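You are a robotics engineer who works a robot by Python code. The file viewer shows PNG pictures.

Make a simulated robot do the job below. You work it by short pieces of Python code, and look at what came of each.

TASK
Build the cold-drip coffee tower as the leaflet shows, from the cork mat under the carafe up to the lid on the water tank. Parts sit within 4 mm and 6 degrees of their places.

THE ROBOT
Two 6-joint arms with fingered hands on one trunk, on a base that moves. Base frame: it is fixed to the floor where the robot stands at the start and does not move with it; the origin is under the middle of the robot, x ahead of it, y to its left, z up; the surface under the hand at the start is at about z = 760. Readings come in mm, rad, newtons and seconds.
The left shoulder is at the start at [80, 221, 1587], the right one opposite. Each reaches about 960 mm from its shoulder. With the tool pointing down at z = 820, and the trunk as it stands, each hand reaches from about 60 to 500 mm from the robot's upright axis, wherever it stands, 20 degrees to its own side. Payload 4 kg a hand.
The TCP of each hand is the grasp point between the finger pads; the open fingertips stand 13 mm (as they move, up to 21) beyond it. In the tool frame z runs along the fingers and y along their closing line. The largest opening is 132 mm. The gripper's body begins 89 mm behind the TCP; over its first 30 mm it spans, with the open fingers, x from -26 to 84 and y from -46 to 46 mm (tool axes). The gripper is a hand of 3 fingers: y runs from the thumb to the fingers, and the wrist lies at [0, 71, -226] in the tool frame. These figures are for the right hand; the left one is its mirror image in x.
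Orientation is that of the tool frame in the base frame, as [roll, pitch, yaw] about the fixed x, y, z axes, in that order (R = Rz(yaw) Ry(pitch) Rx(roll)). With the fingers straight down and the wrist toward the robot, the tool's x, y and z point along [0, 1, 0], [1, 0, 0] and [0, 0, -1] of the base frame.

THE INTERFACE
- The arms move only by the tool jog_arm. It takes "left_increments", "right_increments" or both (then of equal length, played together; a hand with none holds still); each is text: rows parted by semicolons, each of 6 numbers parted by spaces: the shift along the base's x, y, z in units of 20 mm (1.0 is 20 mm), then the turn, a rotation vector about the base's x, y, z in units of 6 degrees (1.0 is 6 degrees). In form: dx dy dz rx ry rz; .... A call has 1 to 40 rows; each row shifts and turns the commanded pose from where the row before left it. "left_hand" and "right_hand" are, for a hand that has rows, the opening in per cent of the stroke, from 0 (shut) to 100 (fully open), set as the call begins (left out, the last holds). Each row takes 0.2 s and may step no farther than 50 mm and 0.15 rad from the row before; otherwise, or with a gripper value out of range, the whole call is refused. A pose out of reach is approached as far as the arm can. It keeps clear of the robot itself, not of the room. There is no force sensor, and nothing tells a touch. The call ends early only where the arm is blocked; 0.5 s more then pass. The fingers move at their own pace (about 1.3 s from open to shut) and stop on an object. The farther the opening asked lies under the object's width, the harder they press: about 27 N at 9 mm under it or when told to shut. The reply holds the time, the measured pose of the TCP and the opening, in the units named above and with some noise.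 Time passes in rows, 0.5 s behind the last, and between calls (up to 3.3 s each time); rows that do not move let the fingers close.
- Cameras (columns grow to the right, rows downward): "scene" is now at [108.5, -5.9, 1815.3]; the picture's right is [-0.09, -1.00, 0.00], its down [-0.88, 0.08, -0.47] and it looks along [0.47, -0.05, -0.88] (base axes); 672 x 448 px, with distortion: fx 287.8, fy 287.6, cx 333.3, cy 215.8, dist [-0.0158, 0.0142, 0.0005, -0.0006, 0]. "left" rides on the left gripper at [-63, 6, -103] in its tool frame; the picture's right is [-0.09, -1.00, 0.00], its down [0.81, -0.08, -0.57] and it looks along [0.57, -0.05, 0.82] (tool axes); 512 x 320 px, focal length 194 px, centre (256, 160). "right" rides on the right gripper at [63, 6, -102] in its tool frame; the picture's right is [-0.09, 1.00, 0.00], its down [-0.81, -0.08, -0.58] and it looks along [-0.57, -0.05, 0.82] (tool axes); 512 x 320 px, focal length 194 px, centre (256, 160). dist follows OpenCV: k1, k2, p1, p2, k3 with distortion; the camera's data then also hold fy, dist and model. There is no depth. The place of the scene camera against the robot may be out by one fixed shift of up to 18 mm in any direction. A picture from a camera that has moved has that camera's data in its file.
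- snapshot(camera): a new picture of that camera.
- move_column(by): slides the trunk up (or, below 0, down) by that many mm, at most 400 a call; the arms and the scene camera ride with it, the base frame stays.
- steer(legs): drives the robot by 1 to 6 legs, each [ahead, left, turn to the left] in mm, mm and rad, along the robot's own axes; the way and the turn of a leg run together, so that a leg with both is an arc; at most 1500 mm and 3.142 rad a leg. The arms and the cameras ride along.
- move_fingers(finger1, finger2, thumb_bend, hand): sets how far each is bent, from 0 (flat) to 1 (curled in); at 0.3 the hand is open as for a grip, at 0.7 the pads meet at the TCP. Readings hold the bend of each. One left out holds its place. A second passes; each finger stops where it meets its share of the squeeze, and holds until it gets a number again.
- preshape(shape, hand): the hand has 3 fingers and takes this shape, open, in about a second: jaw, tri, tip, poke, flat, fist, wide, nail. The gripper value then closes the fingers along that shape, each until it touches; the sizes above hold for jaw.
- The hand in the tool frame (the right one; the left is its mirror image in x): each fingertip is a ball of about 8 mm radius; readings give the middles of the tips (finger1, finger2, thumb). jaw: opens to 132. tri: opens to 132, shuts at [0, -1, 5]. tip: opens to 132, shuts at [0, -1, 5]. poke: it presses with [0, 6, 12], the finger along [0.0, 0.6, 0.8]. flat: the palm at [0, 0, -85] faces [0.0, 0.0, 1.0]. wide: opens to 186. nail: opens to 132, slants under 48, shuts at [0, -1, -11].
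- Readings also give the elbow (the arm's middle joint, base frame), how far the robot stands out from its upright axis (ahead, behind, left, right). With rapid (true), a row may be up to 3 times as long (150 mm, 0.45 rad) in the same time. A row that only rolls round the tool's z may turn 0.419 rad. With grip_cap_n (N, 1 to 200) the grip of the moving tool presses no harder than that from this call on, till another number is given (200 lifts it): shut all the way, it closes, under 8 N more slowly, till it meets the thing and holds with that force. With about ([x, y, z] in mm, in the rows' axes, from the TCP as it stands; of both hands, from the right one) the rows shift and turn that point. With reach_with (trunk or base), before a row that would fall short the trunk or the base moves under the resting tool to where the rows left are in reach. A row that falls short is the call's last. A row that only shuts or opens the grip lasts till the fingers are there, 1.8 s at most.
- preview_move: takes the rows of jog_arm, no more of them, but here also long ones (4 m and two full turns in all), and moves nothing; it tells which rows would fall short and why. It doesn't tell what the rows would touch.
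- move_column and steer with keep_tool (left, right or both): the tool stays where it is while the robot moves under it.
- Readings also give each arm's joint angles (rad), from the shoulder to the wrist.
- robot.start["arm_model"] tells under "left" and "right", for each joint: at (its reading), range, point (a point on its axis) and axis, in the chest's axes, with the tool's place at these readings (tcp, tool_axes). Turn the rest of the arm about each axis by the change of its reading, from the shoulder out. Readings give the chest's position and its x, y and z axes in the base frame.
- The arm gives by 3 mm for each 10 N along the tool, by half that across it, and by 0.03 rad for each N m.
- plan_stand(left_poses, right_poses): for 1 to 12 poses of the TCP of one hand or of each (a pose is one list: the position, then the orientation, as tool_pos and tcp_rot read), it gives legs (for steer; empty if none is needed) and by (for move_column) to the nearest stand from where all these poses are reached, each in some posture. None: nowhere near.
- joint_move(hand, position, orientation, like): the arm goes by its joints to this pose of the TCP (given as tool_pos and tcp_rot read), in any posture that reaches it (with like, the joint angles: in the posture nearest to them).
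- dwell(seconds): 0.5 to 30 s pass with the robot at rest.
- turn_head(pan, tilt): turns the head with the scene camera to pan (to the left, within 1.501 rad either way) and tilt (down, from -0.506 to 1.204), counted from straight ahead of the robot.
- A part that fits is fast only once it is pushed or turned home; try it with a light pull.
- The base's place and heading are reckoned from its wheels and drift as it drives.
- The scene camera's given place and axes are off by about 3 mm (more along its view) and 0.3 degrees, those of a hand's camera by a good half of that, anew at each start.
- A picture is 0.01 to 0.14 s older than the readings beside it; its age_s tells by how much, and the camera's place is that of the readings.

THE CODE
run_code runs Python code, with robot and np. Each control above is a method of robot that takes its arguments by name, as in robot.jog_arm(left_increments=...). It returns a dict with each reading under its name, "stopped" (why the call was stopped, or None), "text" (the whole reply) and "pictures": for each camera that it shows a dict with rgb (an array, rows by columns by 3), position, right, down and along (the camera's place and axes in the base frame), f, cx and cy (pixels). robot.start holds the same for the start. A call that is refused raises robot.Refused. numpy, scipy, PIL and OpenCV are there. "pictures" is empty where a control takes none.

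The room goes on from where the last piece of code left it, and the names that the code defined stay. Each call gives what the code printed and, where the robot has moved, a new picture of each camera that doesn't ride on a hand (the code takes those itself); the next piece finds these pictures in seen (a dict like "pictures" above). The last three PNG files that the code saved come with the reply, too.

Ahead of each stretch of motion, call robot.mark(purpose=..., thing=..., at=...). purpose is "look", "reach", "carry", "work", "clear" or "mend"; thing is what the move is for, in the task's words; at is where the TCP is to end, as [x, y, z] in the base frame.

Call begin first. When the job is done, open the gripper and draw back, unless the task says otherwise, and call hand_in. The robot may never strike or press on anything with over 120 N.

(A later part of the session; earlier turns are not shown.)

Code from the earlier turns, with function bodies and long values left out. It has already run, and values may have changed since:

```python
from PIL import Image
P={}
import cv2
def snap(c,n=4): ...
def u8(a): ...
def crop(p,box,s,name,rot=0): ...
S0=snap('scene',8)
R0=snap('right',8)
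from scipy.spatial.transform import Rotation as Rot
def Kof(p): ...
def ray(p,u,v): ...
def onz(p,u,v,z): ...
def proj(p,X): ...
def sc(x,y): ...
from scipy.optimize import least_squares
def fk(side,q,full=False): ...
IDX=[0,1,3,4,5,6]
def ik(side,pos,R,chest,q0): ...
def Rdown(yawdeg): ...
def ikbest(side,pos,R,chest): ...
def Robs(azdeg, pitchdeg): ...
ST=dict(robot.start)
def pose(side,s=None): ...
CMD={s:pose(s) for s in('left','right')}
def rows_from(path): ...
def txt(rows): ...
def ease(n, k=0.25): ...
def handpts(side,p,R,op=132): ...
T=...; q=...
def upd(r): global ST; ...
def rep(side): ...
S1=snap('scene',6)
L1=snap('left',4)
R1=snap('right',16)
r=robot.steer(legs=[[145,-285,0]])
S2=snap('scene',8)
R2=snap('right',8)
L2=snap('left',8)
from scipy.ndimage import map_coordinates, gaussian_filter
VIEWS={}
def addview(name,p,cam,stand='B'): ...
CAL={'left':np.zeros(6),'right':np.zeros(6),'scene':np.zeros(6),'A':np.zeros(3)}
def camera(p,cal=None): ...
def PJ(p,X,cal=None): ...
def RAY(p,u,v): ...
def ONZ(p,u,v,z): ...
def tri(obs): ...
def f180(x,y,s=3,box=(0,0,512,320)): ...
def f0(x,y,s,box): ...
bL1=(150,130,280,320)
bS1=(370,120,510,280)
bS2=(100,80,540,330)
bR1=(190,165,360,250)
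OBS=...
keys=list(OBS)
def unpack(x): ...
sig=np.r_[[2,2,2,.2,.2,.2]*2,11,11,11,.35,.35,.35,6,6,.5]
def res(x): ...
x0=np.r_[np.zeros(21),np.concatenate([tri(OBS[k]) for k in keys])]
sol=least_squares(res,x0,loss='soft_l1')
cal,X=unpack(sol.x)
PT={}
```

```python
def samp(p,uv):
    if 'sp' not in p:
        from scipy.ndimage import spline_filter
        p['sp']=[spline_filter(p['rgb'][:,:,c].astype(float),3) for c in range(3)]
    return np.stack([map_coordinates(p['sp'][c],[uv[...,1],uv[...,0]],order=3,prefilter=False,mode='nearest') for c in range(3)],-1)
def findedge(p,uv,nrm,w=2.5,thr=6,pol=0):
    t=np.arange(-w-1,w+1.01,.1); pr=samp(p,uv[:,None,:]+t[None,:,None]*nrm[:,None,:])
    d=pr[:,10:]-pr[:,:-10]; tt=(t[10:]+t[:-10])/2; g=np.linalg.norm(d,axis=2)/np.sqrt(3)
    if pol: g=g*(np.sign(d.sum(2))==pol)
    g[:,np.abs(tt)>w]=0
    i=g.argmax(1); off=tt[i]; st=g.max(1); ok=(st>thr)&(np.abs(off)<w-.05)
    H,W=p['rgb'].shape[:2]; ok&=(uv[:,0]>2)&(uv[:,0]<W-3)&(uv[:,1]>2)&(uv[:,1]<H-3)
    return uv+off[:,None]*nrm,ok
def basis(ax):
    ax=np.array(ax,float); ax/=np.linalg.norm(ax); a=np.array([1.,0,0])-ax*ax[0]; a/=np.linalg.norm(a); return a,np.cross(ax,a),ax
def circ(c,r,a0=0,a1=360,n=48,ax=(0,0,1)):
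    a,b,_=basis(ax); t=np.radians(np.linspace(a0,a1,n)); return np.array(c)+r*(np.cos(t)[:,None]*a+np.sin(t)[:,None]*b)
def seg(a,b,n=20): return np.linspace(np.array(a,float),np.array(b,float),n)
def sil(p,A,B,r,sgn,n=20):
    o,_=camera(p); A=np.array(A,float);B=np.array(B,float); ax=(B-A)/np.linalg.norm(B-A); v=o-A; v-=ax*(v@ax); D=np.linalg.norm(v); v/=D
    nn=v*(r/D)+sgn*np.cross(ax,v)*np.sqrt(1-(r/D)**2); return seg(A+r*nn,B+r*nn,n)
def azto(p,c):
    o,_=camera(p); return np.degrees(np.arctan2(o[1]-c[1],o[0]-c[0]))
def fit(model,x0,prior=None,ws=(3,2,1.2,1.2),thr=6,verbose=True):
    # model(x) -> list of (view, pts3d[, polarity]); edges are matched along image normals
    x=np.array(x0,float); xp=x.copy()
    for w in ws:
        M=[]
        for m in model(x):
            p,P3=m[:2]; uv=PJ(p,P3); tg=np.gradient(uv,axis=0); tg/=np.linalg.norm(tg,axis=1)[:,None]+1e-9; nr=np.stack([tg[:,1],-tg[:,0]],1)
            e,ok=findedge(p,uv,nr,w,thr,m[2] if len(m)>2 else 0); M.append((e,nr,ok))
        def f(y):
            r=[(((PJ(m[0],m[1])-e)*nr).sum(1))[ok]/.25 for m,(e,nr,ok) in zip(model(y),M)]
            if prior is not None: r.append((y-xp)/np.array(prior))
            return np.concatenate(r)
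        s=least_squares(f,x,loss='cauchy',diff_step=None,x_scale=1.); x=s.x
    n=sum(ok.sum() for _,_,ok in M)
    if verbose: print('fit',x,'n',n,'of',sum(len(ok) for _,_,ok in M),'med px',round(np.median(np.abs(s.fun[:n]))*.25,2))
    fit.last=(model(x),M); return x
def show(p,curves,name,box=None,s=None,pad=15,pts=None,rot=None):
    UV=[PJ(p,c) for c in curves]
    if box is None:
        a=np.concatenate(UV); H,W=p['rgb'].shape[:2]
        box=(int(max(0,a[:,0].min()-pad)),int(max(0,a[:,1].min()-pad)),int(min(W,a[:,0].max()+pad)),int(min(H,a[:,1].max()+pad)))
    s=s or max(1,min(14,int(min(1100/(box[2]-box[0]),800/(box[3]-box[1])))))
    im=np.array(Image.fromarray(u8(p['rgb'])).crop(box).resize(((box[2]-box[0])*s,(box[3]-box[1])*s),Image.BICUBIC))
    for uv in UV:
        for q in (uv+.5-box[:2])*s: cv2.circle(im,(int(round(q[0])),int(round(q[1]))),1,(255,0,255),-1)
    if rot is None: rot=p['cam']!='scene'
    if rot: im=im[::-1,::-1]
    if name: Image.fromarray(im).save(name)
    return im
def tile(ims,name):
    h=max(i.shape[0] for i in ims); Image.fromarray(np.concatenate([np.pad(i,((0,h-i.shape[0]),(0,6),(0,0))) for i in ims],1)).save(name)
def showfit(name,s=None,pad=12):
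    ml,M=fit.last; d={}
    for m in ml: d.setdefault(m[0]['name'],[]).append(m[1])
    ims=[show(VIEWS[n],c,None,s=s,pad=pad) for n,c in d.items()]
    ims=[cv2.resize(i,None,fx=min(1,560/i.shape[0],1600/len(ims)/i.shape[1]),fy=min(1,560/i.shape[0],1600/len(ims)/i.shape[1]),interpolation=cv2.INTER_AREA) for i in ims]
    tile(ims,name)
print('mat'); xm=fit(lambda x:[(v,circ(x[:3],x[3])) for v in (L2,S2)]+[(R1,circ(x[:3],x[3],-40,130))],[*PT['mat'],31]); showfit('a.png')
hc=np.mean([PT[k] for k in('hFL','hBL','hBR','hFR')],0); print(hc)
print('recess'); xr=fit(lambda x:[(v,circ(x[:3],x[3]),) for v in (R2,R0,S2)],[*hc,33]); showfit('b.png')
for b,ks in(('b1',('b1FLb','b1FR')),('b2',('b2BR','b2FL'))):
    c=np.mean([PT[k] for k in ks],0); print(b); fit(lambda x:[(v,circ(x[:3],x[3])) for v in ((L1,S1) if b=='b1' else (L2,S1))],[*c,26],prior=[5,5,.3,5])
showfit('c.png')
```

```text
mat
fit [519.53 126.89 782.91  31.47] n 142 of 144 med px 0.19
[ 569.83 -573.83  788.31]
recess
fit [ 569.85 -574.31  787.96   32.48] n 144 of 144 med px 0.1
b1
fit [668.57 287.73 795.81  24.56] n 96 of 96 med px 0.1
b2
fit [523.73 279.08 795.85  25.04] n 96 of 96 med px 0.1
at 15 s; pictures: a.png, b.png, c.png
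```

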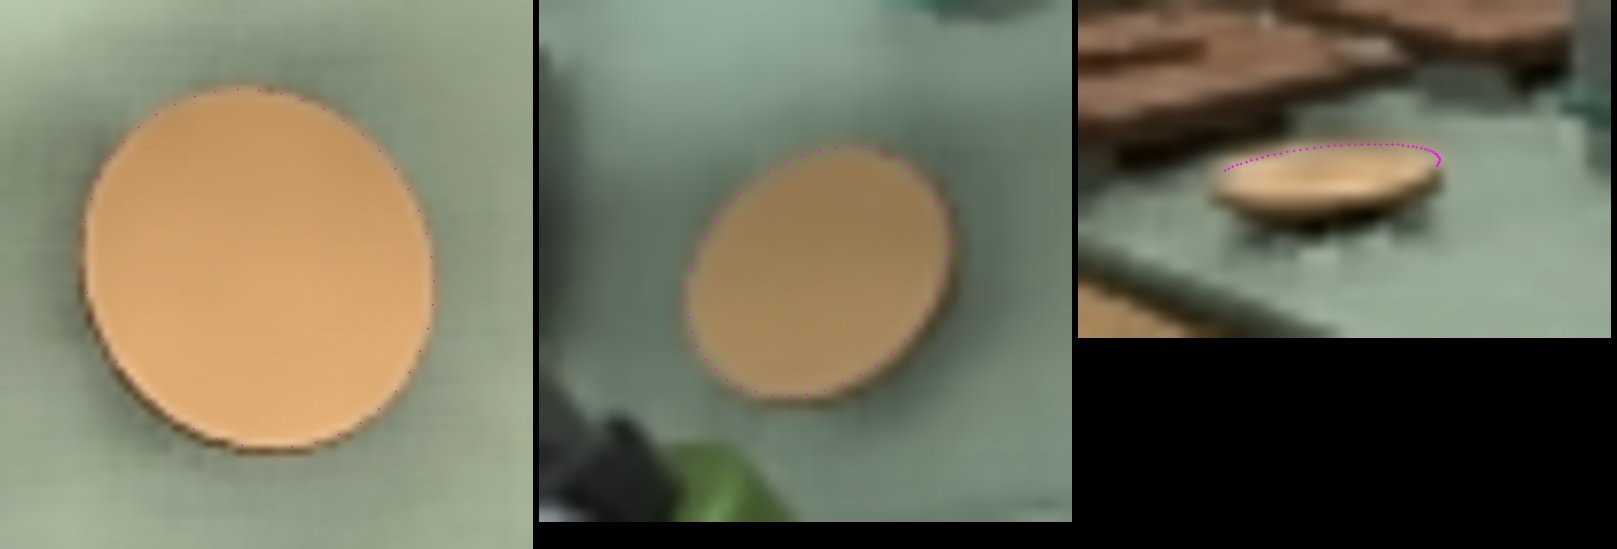

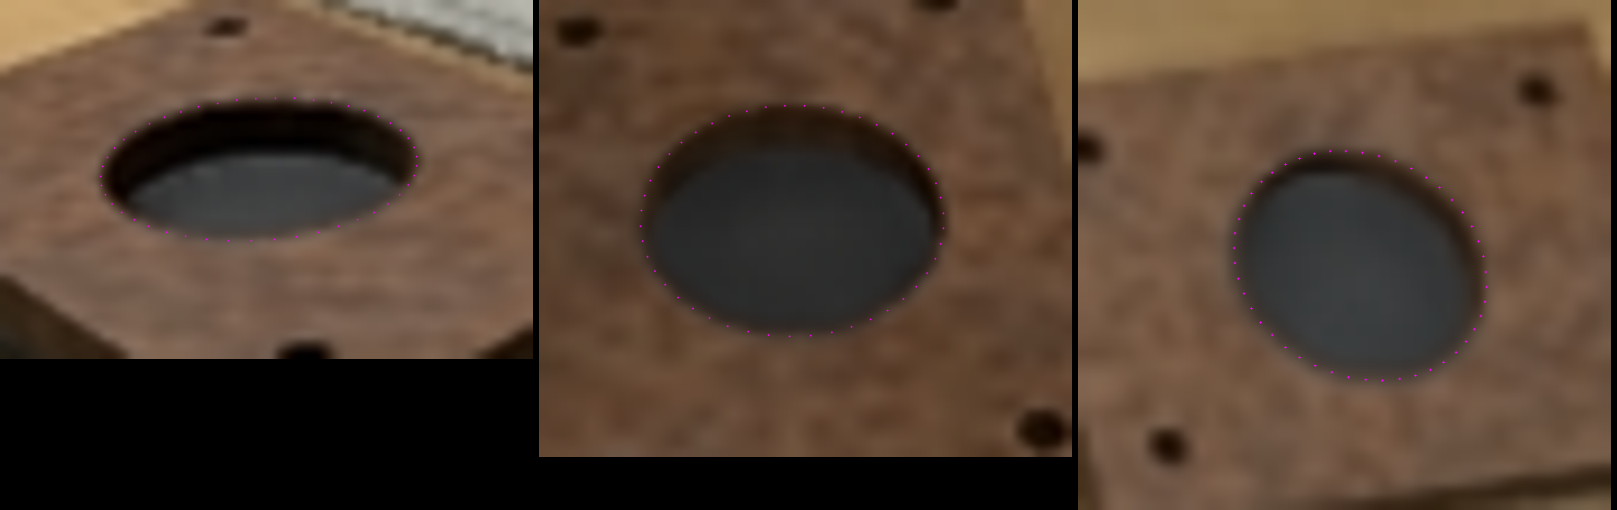

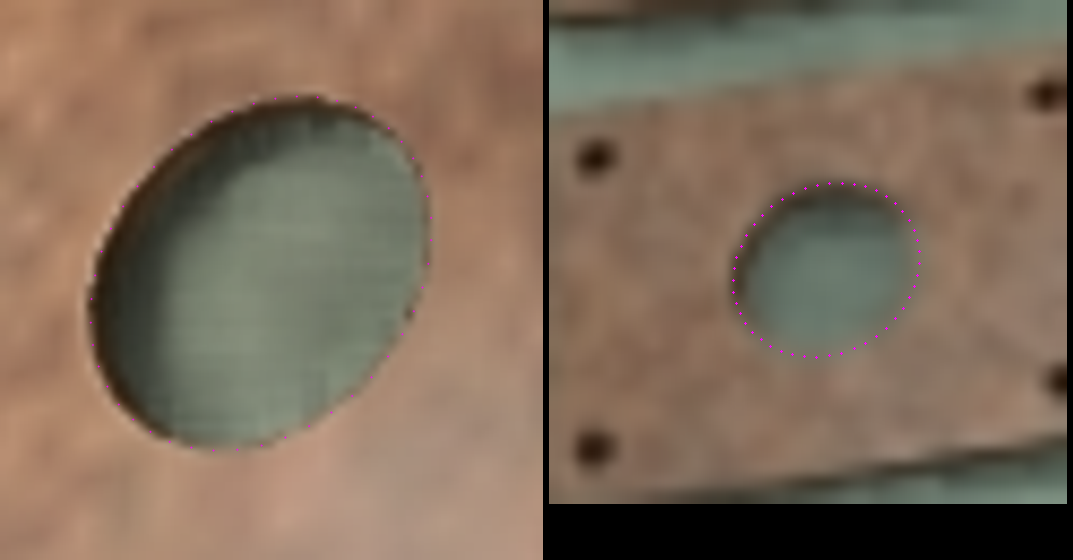

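```python
def meas(n=4,side='left'):
    ps=[];Rs=[];tips=[];ws=[]
    for i in range(n):
        r=robot.snapshot(camera=side); upd(r); p,R=pose(side); ps.append(p);Rs.append(R)
    return np.mean(ps,0),Rot.from_matrix(Rs).mean().as_matrix()
def look(name,c='left',n=6):
    ims=[];ps=[];tp=[];tR=[];tips=[]
    for i in range(n):
        r=robot.snapshot(camera=c); upd(r); p=r['pictures'][c]; ims.append(p['rgb'].astype(np.float32)); ps.append(p)
        a,b=pose('left'); tp.append(a); tR.append(b); tips.append(ST['left_fingertips'])
    q=dict(p); q['rgb']=np.mean(ims,0)
    for k in ['position','right','down','along']: q[k]=np.mean([np.array(x[k]) for x in ps],0)
    q['tcp']=np.mean(tp,0); q['tR']=Rot.from_matrix(tR).mean().as_matrix(); q['tips']=np.mean(tips,0); q['w']=ST['left_width']
    return addview(name,q,c)
def makepath(p0,R0_,way,R1_=None,vmax=40,acc=10,blend=60,rspan=(0,1),vend=None,wmax=0.11):
    W=[np.array(p0,float)]+[np.array(w,float) for w in way]; pts=[W[0]]
    for i in range(1,len(W)-1):
        a=W[i-1]-W[i]; b=W[i+1]-W[i]; la=np.linalg.norm(a); lb=np.linalg.norm(b)
        bl=blend[i-1] if np.ndim(blend) else blend
        da=min(bl,la*(.5 if i>1 else .95)); db=min(bl,lb*(.5 if i<len(W)-2 else .95))
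        A=W[i]+a/la*da; B=W[i]+b/lb*db; pts+=list(np.linspace(pts[-1],A,40)[1:])
        pts+=[(1-t)**2*A+2*t*(1-t)*W[i]+t*t*B for t in np.linspace(0,1,30)[1:]]
    pts+=list(np.linspace(pts[-1],W[-1],60)[1:]); pts=np.array(pts)
    ds=np.linalg.norm(np.diff(pts,axis=0),axis=1)+1e-6; s=np.r_[0,np.cumsum(ds)]; Lh=s[-1]
    rv=np.zeros(3) if R1_ is None else Rot.from_matrix(R1_@R0_.T).as_rotvec()
    if isinstance(R1_,np.ndarray) and hasattr(makepath,'turn') and makepath.turn is not None:
        Z=Rot.from_rotvec([0,0,np.radians(makepath.turn)]).as_matrix(); rest=Rot.from_matrix(R1_@(Z@R0_).T).as_rotvec(); zt=np.radians(makepath.turn); makepath.turn=None
    else: rest=rv; zt=0
    ang=abs(zt)+np.linalg.norm(rest)
    ss=np.linspace(0,Lh,400); P_=np.stack([np.interp(ss,s,pts[:,k]) for k in range(3)],1)
    u=np.clip((ss/Lh-rspan[0])/(rspan[1]-rspan[0]),0,1); fr=.5*u+.5*u*u*(3-2*u); h=ss[1]
    d1=np.gradient(P_,h,axis=0); kap=np.linalg.norm(np.gradient(d1,h,axis=0),axis=1)
    v=np.minimum(vmax,np.sqrt(acc/(kap+1e-6))); v=np.minimum(v,wmax/(np.gradient(fr,h)*ang+1e-9))
    if vend: v=np.where(Lh-ss<vend[1],np.minimum(v,vend[0]),v)
    v[0]=v[-1]=min(1.,v.max()/2)
    for i in range(1,400): v[i]=min(v[i],np.sqrt(v[i-1]**2+2*acc*h))
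    for i in range(398,-1,-1): v[i]=min(v[i],np.sqrt(v[i+1]**2+2*acc*h))
    t=np.r_[0,np.cumsum(2*h/(v[1:]+v[:-1]))]; n=max(1,int(np.ceil(t[-1]))); tt=np.linspace(0,t[-1],n+1)
    out=[]
    for x in tt:
        f=np.interp(x,t,fr); out.append((np.array([np.interp(x,t,P_[:,k]) for k in range(3)]),Rot.from_rotvec(rest*f).as_matrix()@Rot.from_rotvec([0,0,zt*f]).as_matrix()@R0_))
    return out
makepath.turn=None
def go(way,R=None,hand=None,side='left',rel=False,pre=0,post=0,cap=None,dry=False,turn=None,**kw):
    p0,R0_=CMD[side] if rel else meas(4,side)
    makepath.turn=turn
    path=makepath(p0,R0_,way,R,**kw); rows=[np.zeros(6)]*pre+rows_from(path)+[np.zeros(6)]*post
    if dry:
        print(len(rows),'rows',robot.preview_move(**{side+'_increments':txt(rows[:40])})['text']); return path
    for i in range(0,len(rows),40):
        a={side+'_increments':txt(rows[i:i+40])}
        if hand is not None and i==0: a[side+'_hand']=hand
        if cap is not None and i==0: a['grip_cap_n']=cap
        r=robot.jog_arm(**a); upd(r)
        if r.get('stopped'): break
    CMD[side]=path[-1]; print(len(rows),'rows',end=' '); rep(side); return r
def grip(hand,cap=None,side='left'):
    a={side+'_increments':'0 0 0 0 0 0',side+'_hand':hand}
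    if cap is not None: a['grip_cap_n']=cap
    r=robot.jog_arm(**a); upd(r); rep(side); print(ST[side+'_fingertips']); return r
def mk(purpose,thing,at): robot.mark(purpose=purpose,thing=thing,at=[round(float(v),1) for v in at])
def full(p,name,s=3): crop(p,(0,0,p['rgb'].shape[1],p['rgb'].shape[0]),s,name,0 if p['cam']=='scene' else 180)
mk('reach','cork mat',[519,127,784])
go([[519,127,822]],Rdown(345),hand=63)
L3=look('L3'); print(L3['tcp'],L3['tips']); full(L3,'a.png')
```

```text
8 rows left pos [519.9 125.  821.2] err [ 0.9 -2.  -0.8] roterr deg [0.19 0.13 0.05] w 83.2 q [ 0.38 -0.19  2.1  -0.55 -1.47 -2.28]
[519.9 125.  821.2] [[-12.3  48.5   5. ]
 [ 11.7  49.4   4.6]
 [  0.3 -49.9   4. ]]
at 17 s; pictures: scene, a.png
```

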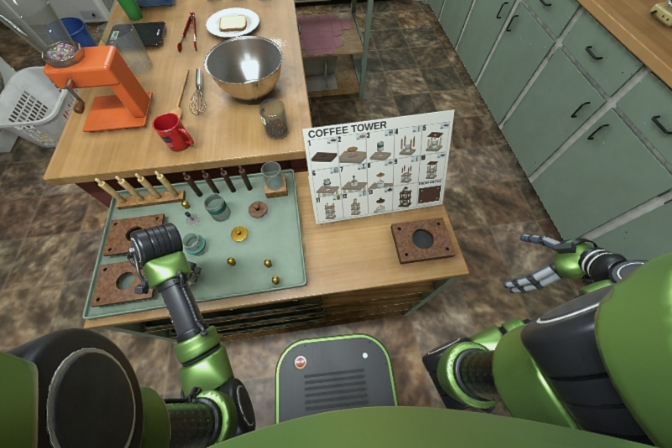

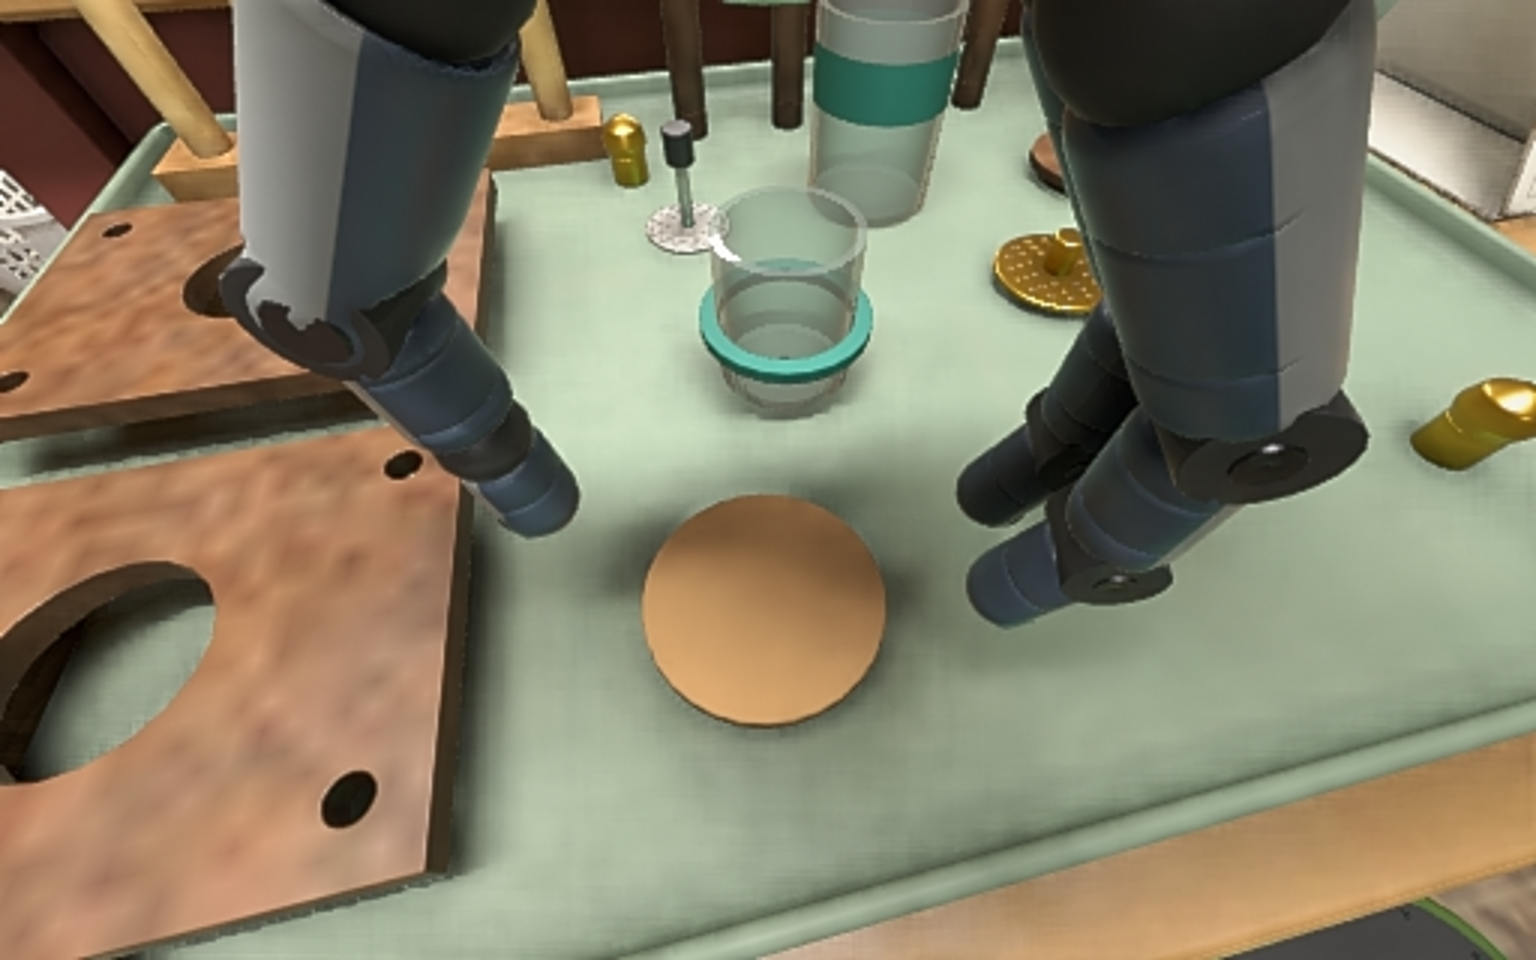

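```python
print((L3['position']-L3['tcp'])@L3['tR'], np.array([L3['right'],L3['down'],L3['along']])@L3['tR'])
def cobs(p,c,r,a0=0,a1=360,ws=(3,2,1.2),n=36,pr=1.0,v=False):
    x=fit(lambda x:[(p,circ([x[0],x[1],c[2]],x[2],a0,a1,n))],[c[0],c[1],r],prior=[10,10,pr],ws=ws,verbose=v)
    return tuple(PJ(p,[x[0],x[1],c[2]])[0]),x
for k,vs in {'b2BR':['L3','L2'],'b2FR':['L3','L2'],'b1FL':['L3','L2'],'b1FLb':['L3'],'b2FL':['L2'],'b2BL':['L2'],'b1BR':['L2'],'b1FR':['L2'],'hFR':['R2'],'hBR':['R2']}.items():
    c=PT[k].copy()
    if k[0]=='b': c[2]=796
    if k=='b2FR': c=ONZ(L2,*OBS[k]['L2'],796)
    for n in vs:
        if k=='b1FL' and n=='L3': continue
        uv,x=cobs(VIEWS[n],c,5,ws=(2.5,1.5,1)); print(k,n,x,np.array(uv)-OBS[k].get(n,uv)); OBS[k][n]=uv
for n in('L2','L3','S2'):
    uv,x=cobs(VIEWS[n],np.array([519,127,782.]),31); print(n,x); OBS['mat'][n]=uv
OBS['tampT']['L3']=f180(677,128)
def BA(verbose=True):
    global keys
    keys=[k for k in OBS if len(OBS[k])>1]
    x0=np.r_[CAL['left'],CAL['right'],CAL['scene'],CAL['A'],np.concatenate([tri(OBS[k]) for k in keys])]
    sol=least_squares(res,x0,loss='soft_l1'); cal,X=unpack(sol.x); print(cal,'rms px',np.sqrt(np.mean(sol.fun[21:]**2))*.3)
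    CAL.update({k:v.copy() for k,v in cal.items()})
    for k,Xk in zip(keys,X):
        PT[k]=Xk
        if verbose: print(k,Xk,{n:(PJ(VIEWS[n],Xk)[0]-uv).round(1).tolist() for n,uv in OBS[k].items()})
BA()
a=azto(L3,PT['mat'])
tile([show(L3,[circ(PT['mat'],31)],None,s=8),show(R1,[circ(PT['mat'],31),circ(PT['mat']-[0,0,6],31,180,290,10)],None,s=14,pad=8)],'a.png')
im=show(L3,[L3['tcp']+L3['tips']@L3['tR'].T]+[circ(L3['tcp']+L3['tR']@t,8,ax=(L3['tcp']+L3['tR']@t-camera(L3)[0])) for t in L3['tips']],'b.png')
```

```text
[ -62.3     6.35 -103.03] [[-0.09 -1.    0.  ]
 [ 0.81 -0.08 -0.57]
 [ 0.57 -0.05  0.82]]
b2BR L3 [568.41 217.59   4.95] [0. 0.]
b2BR L2 [569.06 220.06   4.8 ] [-0.05 -0.26]
b2FR L3 [485.03 212.58   5.02] [0. 0.]
b2FR L2 [485.37 215.12   5.13] [-0.15 -0.05]
b1FL L2 [622.98 347.11   4.64] [-0.21 -0.19]
b1FLb L3 [705.93 349.67   4.59] [0. 0.]
b2FL L2 [478.39 338.76   5.02] [-0.2  -0.18]
b2BL L2 [562.25 343.54   4.86] [-0.03 -0.29]
b1BR L2 [713.59 228.18   4.67] [0.06 0.22]
b1FR L2 [629.88 223.54   4.72] [-0.1  -0.24]
hFR R2 [ 530.53 -638.02    4.73] [ 0.15 -0.24]
hBR R2 [ 613.97 -634.74    4.8 ] [-0.1  -0.28]
L2 [519.86 126.73  31.56]
L3 [519.76 124.66  31.8 ]
S2 [519.05 126.8   31.64]
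{'left': array([ 0.48, -1.  , -1.01,  0.14,  0.04,  0.  ]), 'right': array([ 0.55,  0.43,  1.01,  0.08, -0.15, -0.15]), 'scene': array([0.92, 9.41, 6.87, 0.16, 0.06, 0.07]), 'A': array([-4.54,  7.07, -0.05])} rms px 0.20143207018843026
b1FLb [707.24 353.15 793.98] {'L1': [0.1, -0.2], 'S0': [0.3, 0.0], 'L3': [0.0, 0.1]}
b1BR [712.99 229.53 795.23] {'L1': [-0.0, -0.1], 'S0': [-0.0, -0.0], 'L2': [0.0, 0.1], 'S2': [0.0, 0.1]}
b1FR [628.74 224.64 795.23] {'L1': [0.0, -0.0], 'S0': [-0.2, -0.0], 'L2': [-0.2, -0.1], 'S2': [-0.1, -0.1]}
b1FL [621.86 348.49 795.13] {'L1': [0.0, 0.0], 'S0': [0.1, -0.1], 'L2': [0.0, -0.1]}
b2BL [561.15 344.91 795.31] {'L1': [0.0, 0.0], 'S0': [-0.0, 0.1], 'L2': [-0.0, -0.0]}
b2BR [568.98 220.71 793.74] {'L1': [0.1, -0.2], 'S0': [-0.0, 0.1], 'L2': [-0.7, 0.3], 'L3': [0.1, -0.0]}
b2FR [484.87 217.05 791.51] {'S0': [-0.3, 0.1], 'L2': [-0.1, 0.2], 'L3': [0.0, -0.1]}
b2FL [477.19 340.17 795.32] {'L1': [0.1, 0.2], 'S0': [-0.2, 0.0], 'L2': [-0.1, -0.1]}
hFL [ 524.62 -513.24  788.21] {'R0': [-0.0, -0.0], 'S1': [0.1, 0.1], 'R1': [-0.0, 0.1], 'S2': [-0.1, 0.3], 'R2': [-0.1, -0.1]}
hBL [ 609.62 -509.43  787.84] {'R0': [-0.0, 0.0], 'S1': [-0.0, -0.0], 'R1': [0.1, -0.0], 'S2': [0.0, -0.2], 'R2': [0.0, -0.0]}
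hBR [ 614.61 -633.85  788.01] {'R0': [0.2, -0.0], 'S1': [0.1, -0.0], 'S2': [0.1, 0.0], 'R2': [0.1, -0.0]}
hFR [ 530.59 -637.58  788.02] {'R0': [-0.1, 0.1], 'S1': [0.0, -0.0], 'S2': [-0.2, -0.3], 'R2': [0.1, -0.1]}
L3t [801.03 246.29 907.72] {'L1': [0.0, -0.5], 'L2': [0.0, 0.8], 'R1': [0.2, -0.1], 'S0': [0.3, 0.1]}
L4t [804.1  191.52 907.72] {'L1': [-0.2, -0.4], 'L2': [0.2, 0.1], 'R1': [-0.0, 0.1], 'S0': [0.1, -0.2]}
L2t [797.54 301.43 907.42] {'L1': [-0.2, -0.0], 'R1': [0.1, -0.3], 'S0': [-0.3, -0.3]}
L1t [794.8  356.58 906.87] {'L1': [-0.1, 0.1], 'R1': [0.1, -0.6], 'S0': [-0.1, -0.1]}
D1t [809.79 121.37 885.31] {'L2': [0.1, -0.0], 'R1': [-0.3, 0.2], 'S2': [0.0, 0.2]}
D4t [817.61 -42.78 885.14] {'L2': [0.1, 0.2], 'R1': [-0.0, 0.0], 'S2': [0.1, 0.5]}
mat [518.65 126.77 781.78] {'L2': [-0.9, 0.2], 'R1': [-0.2, 0.2], 'S2': [0.2, -0.0], 'S0': [0.1, 0.2], 'L3': [0.3, -0.1]}
tampT [712.3  130.86 812.5 ] {'L2': [-0.7, -0.2], 'R1': [-0.2, 0.1], 'S2': [0.0, -0.2], 'L3': [0.2, -0.0]}
at 17 s; pictures: a.png, b.png
```

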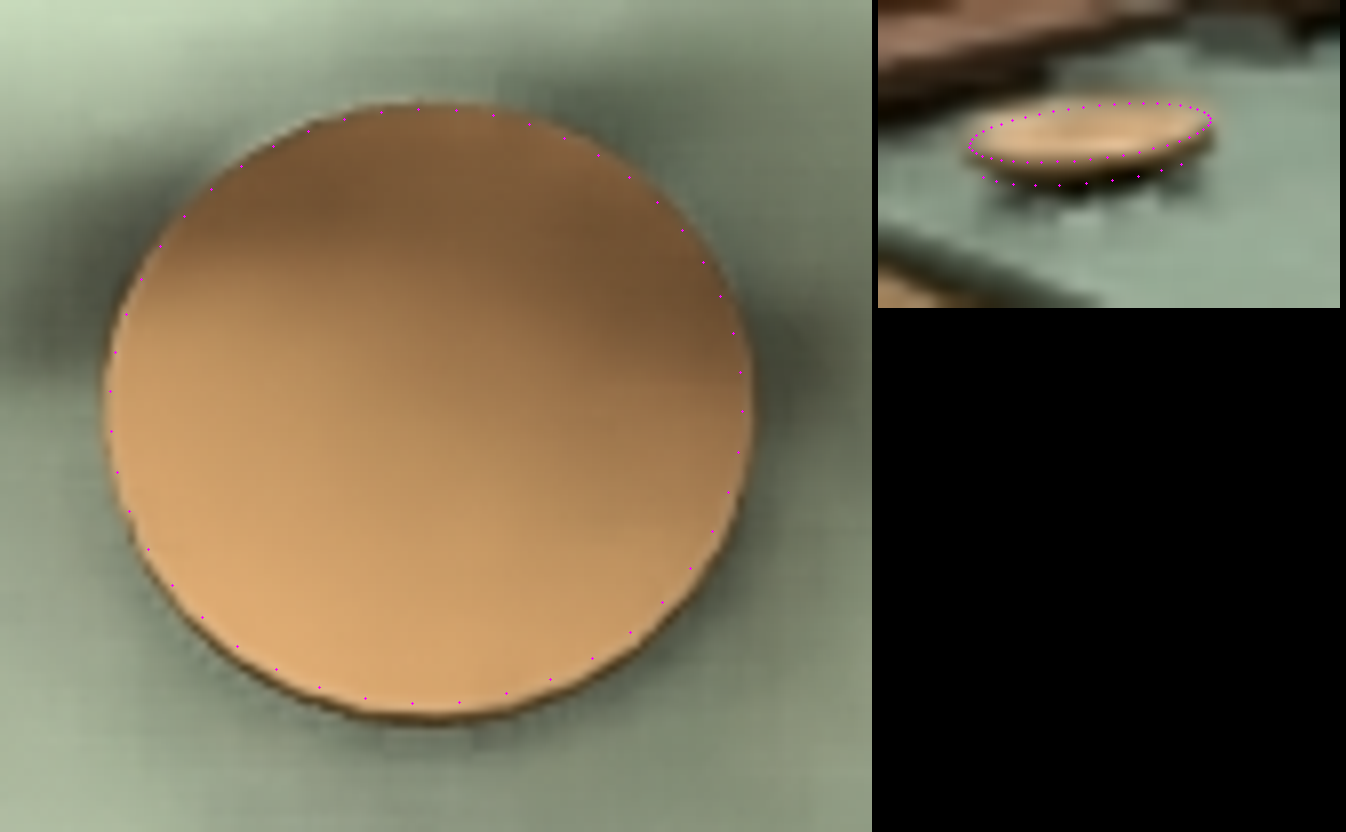

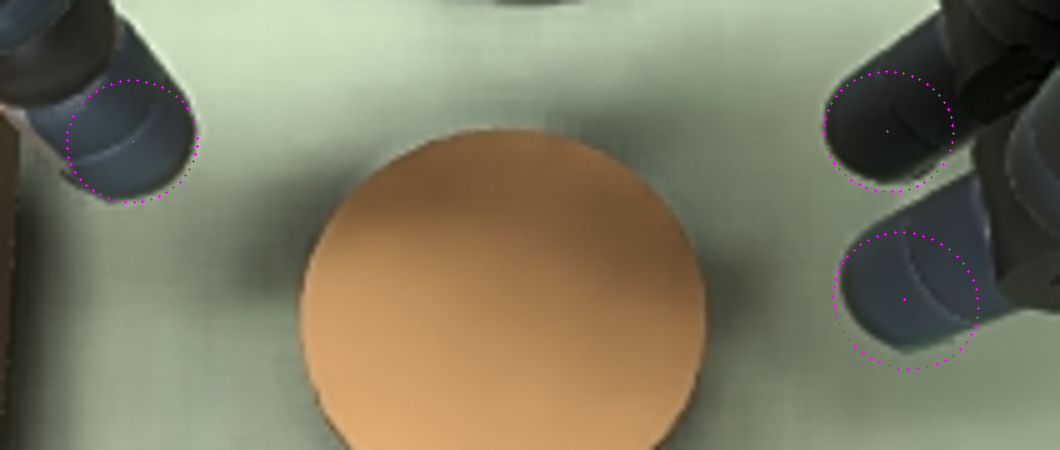

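```python
for p,t,e in [(P['left'],[442.1,593.4,984.5],[-3.14,0,1.57]),(L1,[373.4,445,961.2],[-3.138,0.002,-0.26]),(L2,[512.6,169.6,961.5],[-3.14,0,-.26]),(L3,ST['left_tool_pos'],ST['left_tcp_rot']),(R0,[587,-384.2,985.8],[-3.141,0.001,1.572]),(R1,[304.3,-483.5,892.8],[3.138,0.522,-2.18]),(R2,[441.9,-756.8,893.1],[-3.14,0.521,-2.179])]:
    R=Rot.from_euler('xyz',e).as_matrix(); print((np.array(p['position'])-t)@R, (np.array([p['right'],p['down'],p['along']])@R*1000).round().ravel())
for i in range(3):
    r=robot.snapshot(camera='left'); print(r['time'],r['left_tool_pos'],r['left_tcp_rot'],r['pictures']['left']['position'],r['chest position'],r['robot x, y, heading'])
S3=look('S3','scene'); R3=look('R3','right')
print(S2['position'],S3['position'],S2['along']*1000,S3['along']*1000,R2['position'],R3['position'])
for v in (S2,S3,R2,R3): print(v['name'],cobs(v,np.array([569.8,-574,788]),32.5)[1])
q=np.array(ST['left_joint angles']); T,Rt=fk('left',q); print(np.array(ST['chest position'])+np.array(ST['chest axes']).T@T)
```

```text
[ -62.7     4.38 -103.61] [ -94. -996.    1.  815.  -78. -574.  572.  -53.  819.]
[ -62.27    6.72 -103.3 ] [ -95. -995.   -0.  815.  -78. -574.  572.  -55.  819.]
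[ -62.51    4.46 -101.81] [ -93. -996.   -0.  816.  -76. -573.  570.  -54.  820.]
[ -62.3     6.35 -103.03] [ -95. -996.    0.  815.  -78. -575.  572.  -54.  818.]
[  63.59    6.02 -103.77] [ -94.  996.    1. -815.  -77. -575. -572.  -55.  818.]
[  63.41    6.28 -101.98] [ -94.  996.    2. -813.  -76. -577. -575.  -55.  816.]
[  62.92    4.87 -104.03] [ -95.  996.    1. -815.  -77. -575. -572.  -55.  819.]
Traceback (most recent call last):
  File "code15", line 5, in <module>
    r=robot.snapshot(camera='left'); print(r['time'],r['left_tool_pos'],r['left_tcp_rot'],r['pictures']['left']['position'],r['chest position'],r['robot x, y, heading'])
                                           ~^^^^^^^^
KeyError: 'time'
at 17 s; pictures: none, as the robot has not moved
```

```python
for i in range(5):
    r=robot.snapshot(camera='left'); p=r['pictures']['left']; print(list(r.keys()),p['position'],np.array(p['along'])*1000,np.array(p['right'])*1000,p['age_s'])
print(r['text'])
S3=look('S3','scene'); R3=look('R3','right')
print(S2['position'],S3['position'],S2['along']*1000,S3['along']*1000,R2['position'],R3['position'])
for v in (S2,S3,R2,R3): print(v['name'],cobs(v,np.array([569.8,-574,788]),32.5)[1])
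q=np.array(ST['left_joint angles']); T,Rt=fk('left',q); print(np.array(ST['chest position'])+np.array(ST['chest axes']).T@T, ST['chest position'],ST['chest axes'],ST['robot x, y, heading'])
```

```text
['stopped', 'text', 'taken', 'pictures'] [458.3 134.6 924.4] [ 565.2  -92.5 -819.8] [165.2 986.3   2.5] 0.122
['stopped', 'text', 'taken', 'pictures'] [458.3 134.6 924.4] [ 565.2  -92.5 -819.8] [165.2 986.3   2.5] 0.122
['stopped', 'text', 'taken', 'pictures'] [458.3 134.6 924.4] [ 565.2  -92.5 -819.8] [165.2 986.3   2.5] 0.122
['stopped', 'text', 'taken', 'pictures'] [458.3 134.6 924.4] [ 565.2  -92.5 -819.8] [165.2 986.3   2.5] 0.122
['stopped', 'text', 'taken', 'pictures'] [458.3 134.6 924.4] [ 565.2  -92.5 -819.8] [165.2 986.3   2.5] 0.122
taken
[ 243.8 -279.5 1571.4] [ 245.2 -283.3 1571.3] [ 472.5  -47.1 -880.1] [ 471.8  -45.2 -880.5] [ 377.  -841.2  952. ] [ 378.6 -843.6  950. ]
S2 [ 569.13 -573.37   32.71]
S3 [ 569.52 -574.47   32.73]
R2 [ 569.82 -574.22   32.21]
R3 [ 570.19 -575.11   32.35]
[516.7  123.99 823.69] [141.7, -277.1, 1343.2] [[1.0, -0.0012, -0.001], [0.0012, 1.0, 0.0004], [0.001, -0.0004, 1.0]] [139.7, -274.7, 0.001]
at 17 s; pictures: none, as the robot has not moved
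```

```python
CT={'left':(np.array([-62.6,5.9,-103.]),np.array([[-.0943,-.9955,0],[.815,-.0775,-.574],[.5715,-.054,.819]]).T),
    'right':(np.array([63.2,5.9,-102.5]),np.array([[-.0943,.9955,0.001],[-.815,-.0765,-.575],[-.5725,-.055,.818]]).T)}
def orth(R): U,_,Vt=np.linalg.svd(R); return U@Vt
def tcp_of(p,side):
    Rc=orth(np.array([p['right'],p['down'],p['along']]).T); t,Rm=CT[side]; R=Rc@orth(Rm).T; return np.array(p['position'])-R@t,R
def meas(n=1,side='left'):
    return tcp_of(robot.snapshot(camera=side)['pictures'][side],side)
def look(name,c='left',n=6):
    q=snap(c,n); q['tcp'],q['tR']=meas(); q['tips']=np.array(ST['left_fingertips']); q['w']=ST['left_width']
    return addview(name,q,c)
def rep(side):
    p,R=meas(1,side); cp,cR=CMD[side]
    print(side,'pos',p,'err',p-cp,'rot',np.degrees(Rot.from_matrix(R@cR.T).as_rotvec()),'read-cam',pose(side)[0]-p,'w',ST[side+'_width'],'q',np.array(ST[side+'_joint angles'])[IDX])
L3['tcp'],L3['tR']=tcp_of(L3,'left'); print(L3['tcp'])
uv,x=cobs(L3,np.array([519,126,782.]),31.5); print(x)
mk('reach','cork mat',[x[0],x[1],784])
go([[x[0],x[1],784]],Rdown(345),vmax=15,acc=6)
L4=look('L4'); print(cobs(L4,np.array([519,126,782.]),31.5)[1]); full(L4,'a.png')
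```

```text
[520.19 124.48 821.3 ]
[518.6  126.47  31.78]
5 rows left pos [518.42 128.1  785.01] err [-0.18  1.63  1.01] rot [ 0.29  0.04 -0.02] read-cam [ 0.08 -0.8   0.09] w 83.3 q [ 0.39 -0.21  2.01 -0.55 -1.37 -2.23]
[519.32 127.21  31.98]
at 18 s; pictures: scene, a.png
```

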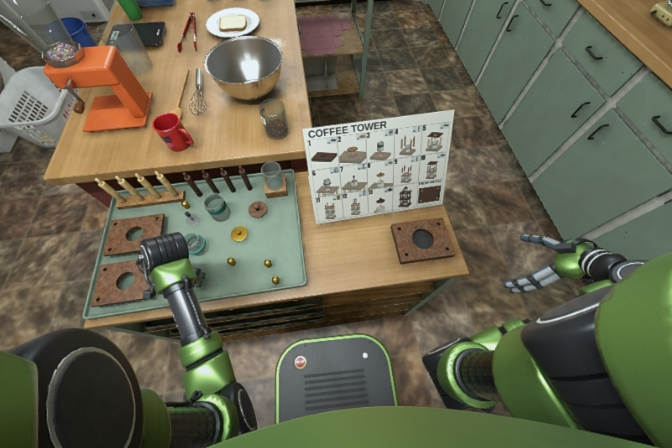

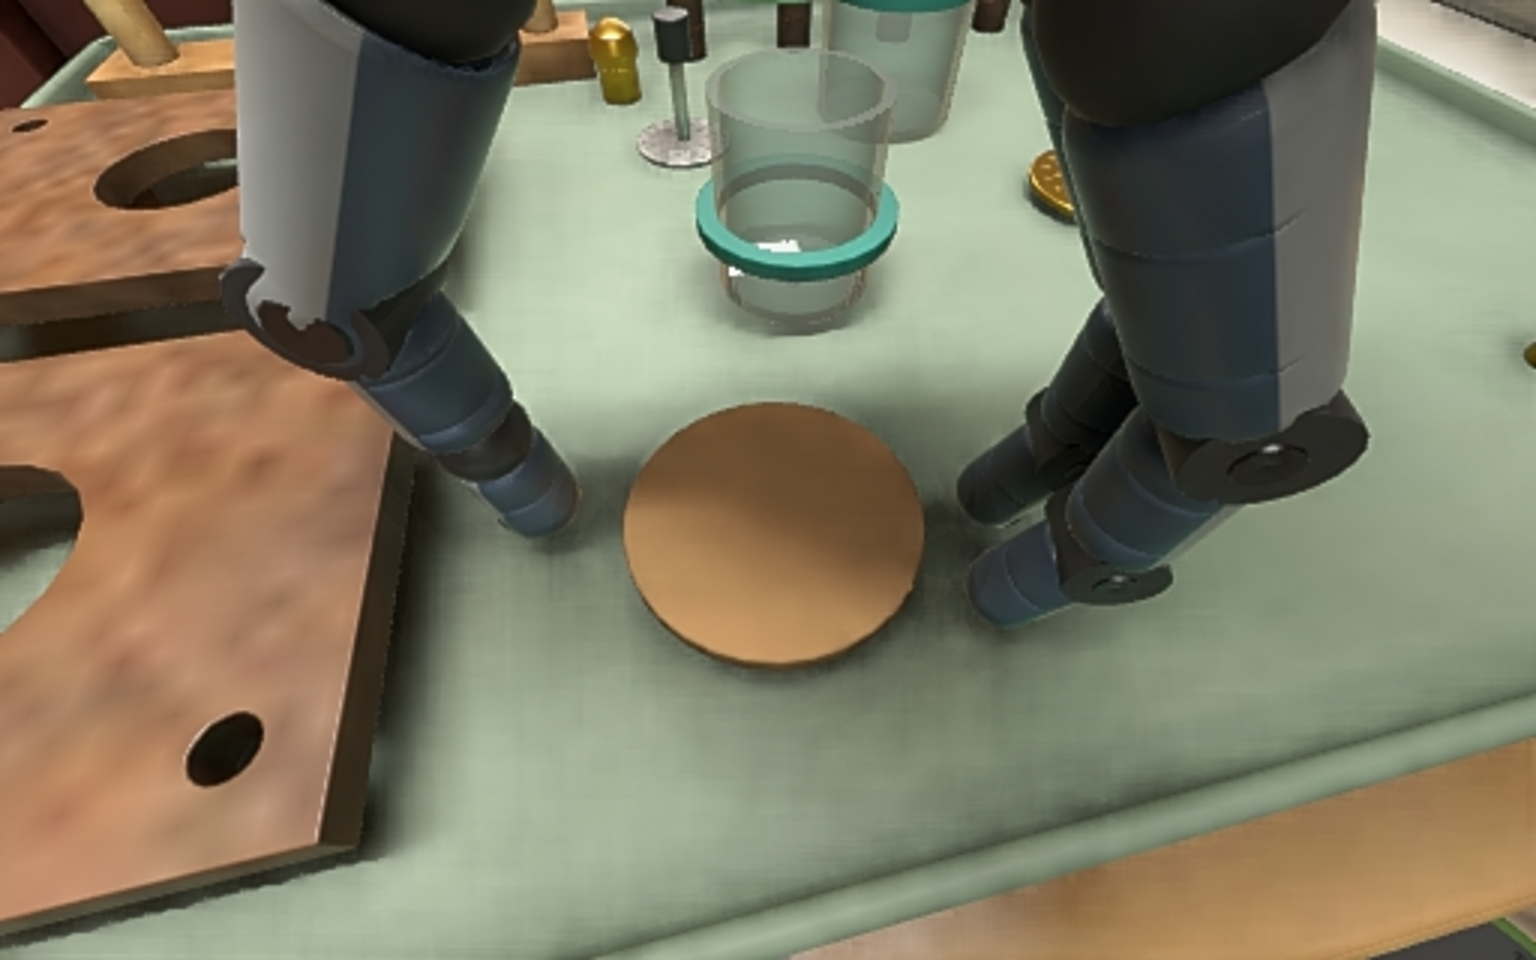

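```python
def intool(p,X): return (np.array(X)-p['tcp'])@p['tR']
x=fit(lambda x:[(L4,circ(x,31.75))],[519,127,782]); print(intool(L4,x))
grip(35,cap=10)
L5=look('L5'); x=fit(lambda x:[(L5,circ(x[:3],31.75,ax=(x[3]/50,x[4]/50,1)))],[519,127,782,0,0]); print(intool(L5,x[:3])); full(L5,'a.png',2.5)
```

```text
fit [518.91 127.33 782.75] n 48 of 48 med px 0.13
[0.68 0.62 2.25]
left pos [518.24 128.   785.02] err [-0.36  1.53  1.02] rot [ 0.29  0.03 -0.01] read-cam [ 0.16 -0.8   0.08] w 56.6 q [ 0.39 -0.21  2.01 -0.55 -1.37 -2.23]
[[-11.7, 36.0, 4.8], [11.8, 35.8, 5.1], [-0.1, -37.0, 4.2]]
fit [519.04 128.15 782.69  -0.74  -0.71] n 46 of 48 med px 0.11
[ 0.74 -0.34  2.33]
at 20 s; pictures: scene, a.png
```

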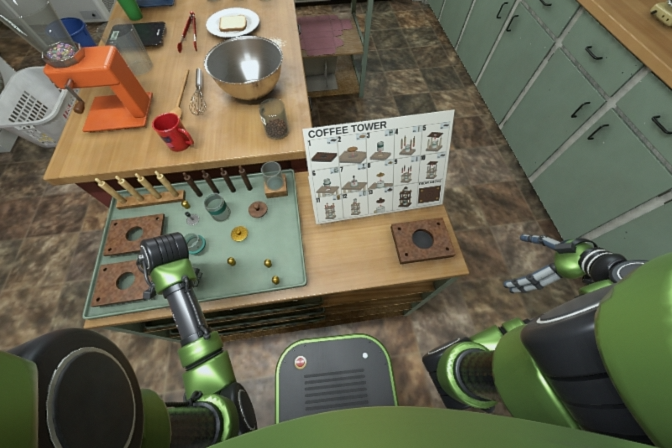

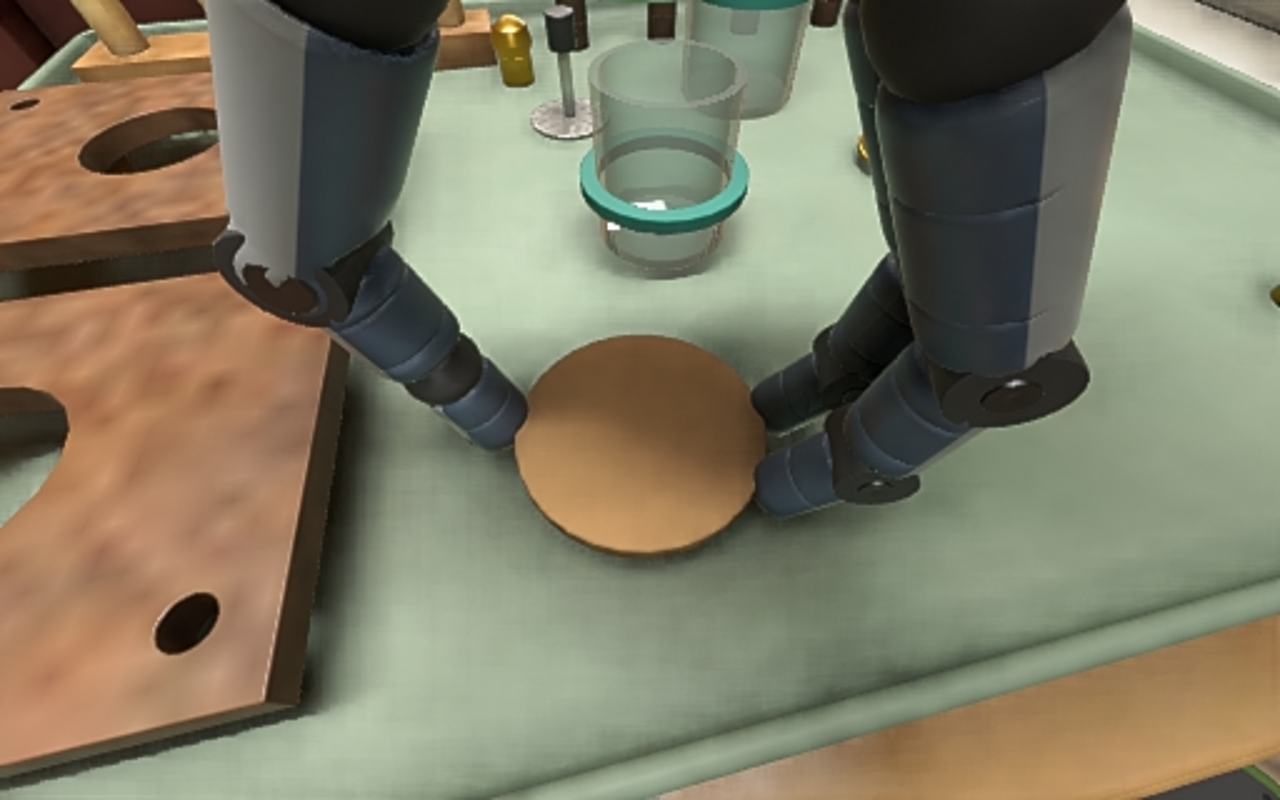

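```python
mk('carry','cork mat',[570,-574,802])
go([[519,127,860],[570,-574,870],[570,-573.5,815]],Rdown(272),rspan=(.08,.9),vmax=46,blend=70)
L6=look('L6'); R6=look('R6','right'); S6=look('S6','scene'); full(L6,'a.png'); crop(R6,(170,90,350,230),7,'b.png',180)
```

```text
24 rows left pos [ 569.94 -574.2   815.49] err [-0.06 -0.7   0.49] rot [-0.01  0.15 -0.25] read-cam [ 1.66  1.   -0.49] w 56.3 q [-1.07  0.61  1.03 -0.63 -1.34 -1.98]
at 26 s; pictures: scene, a.png, b.png
```

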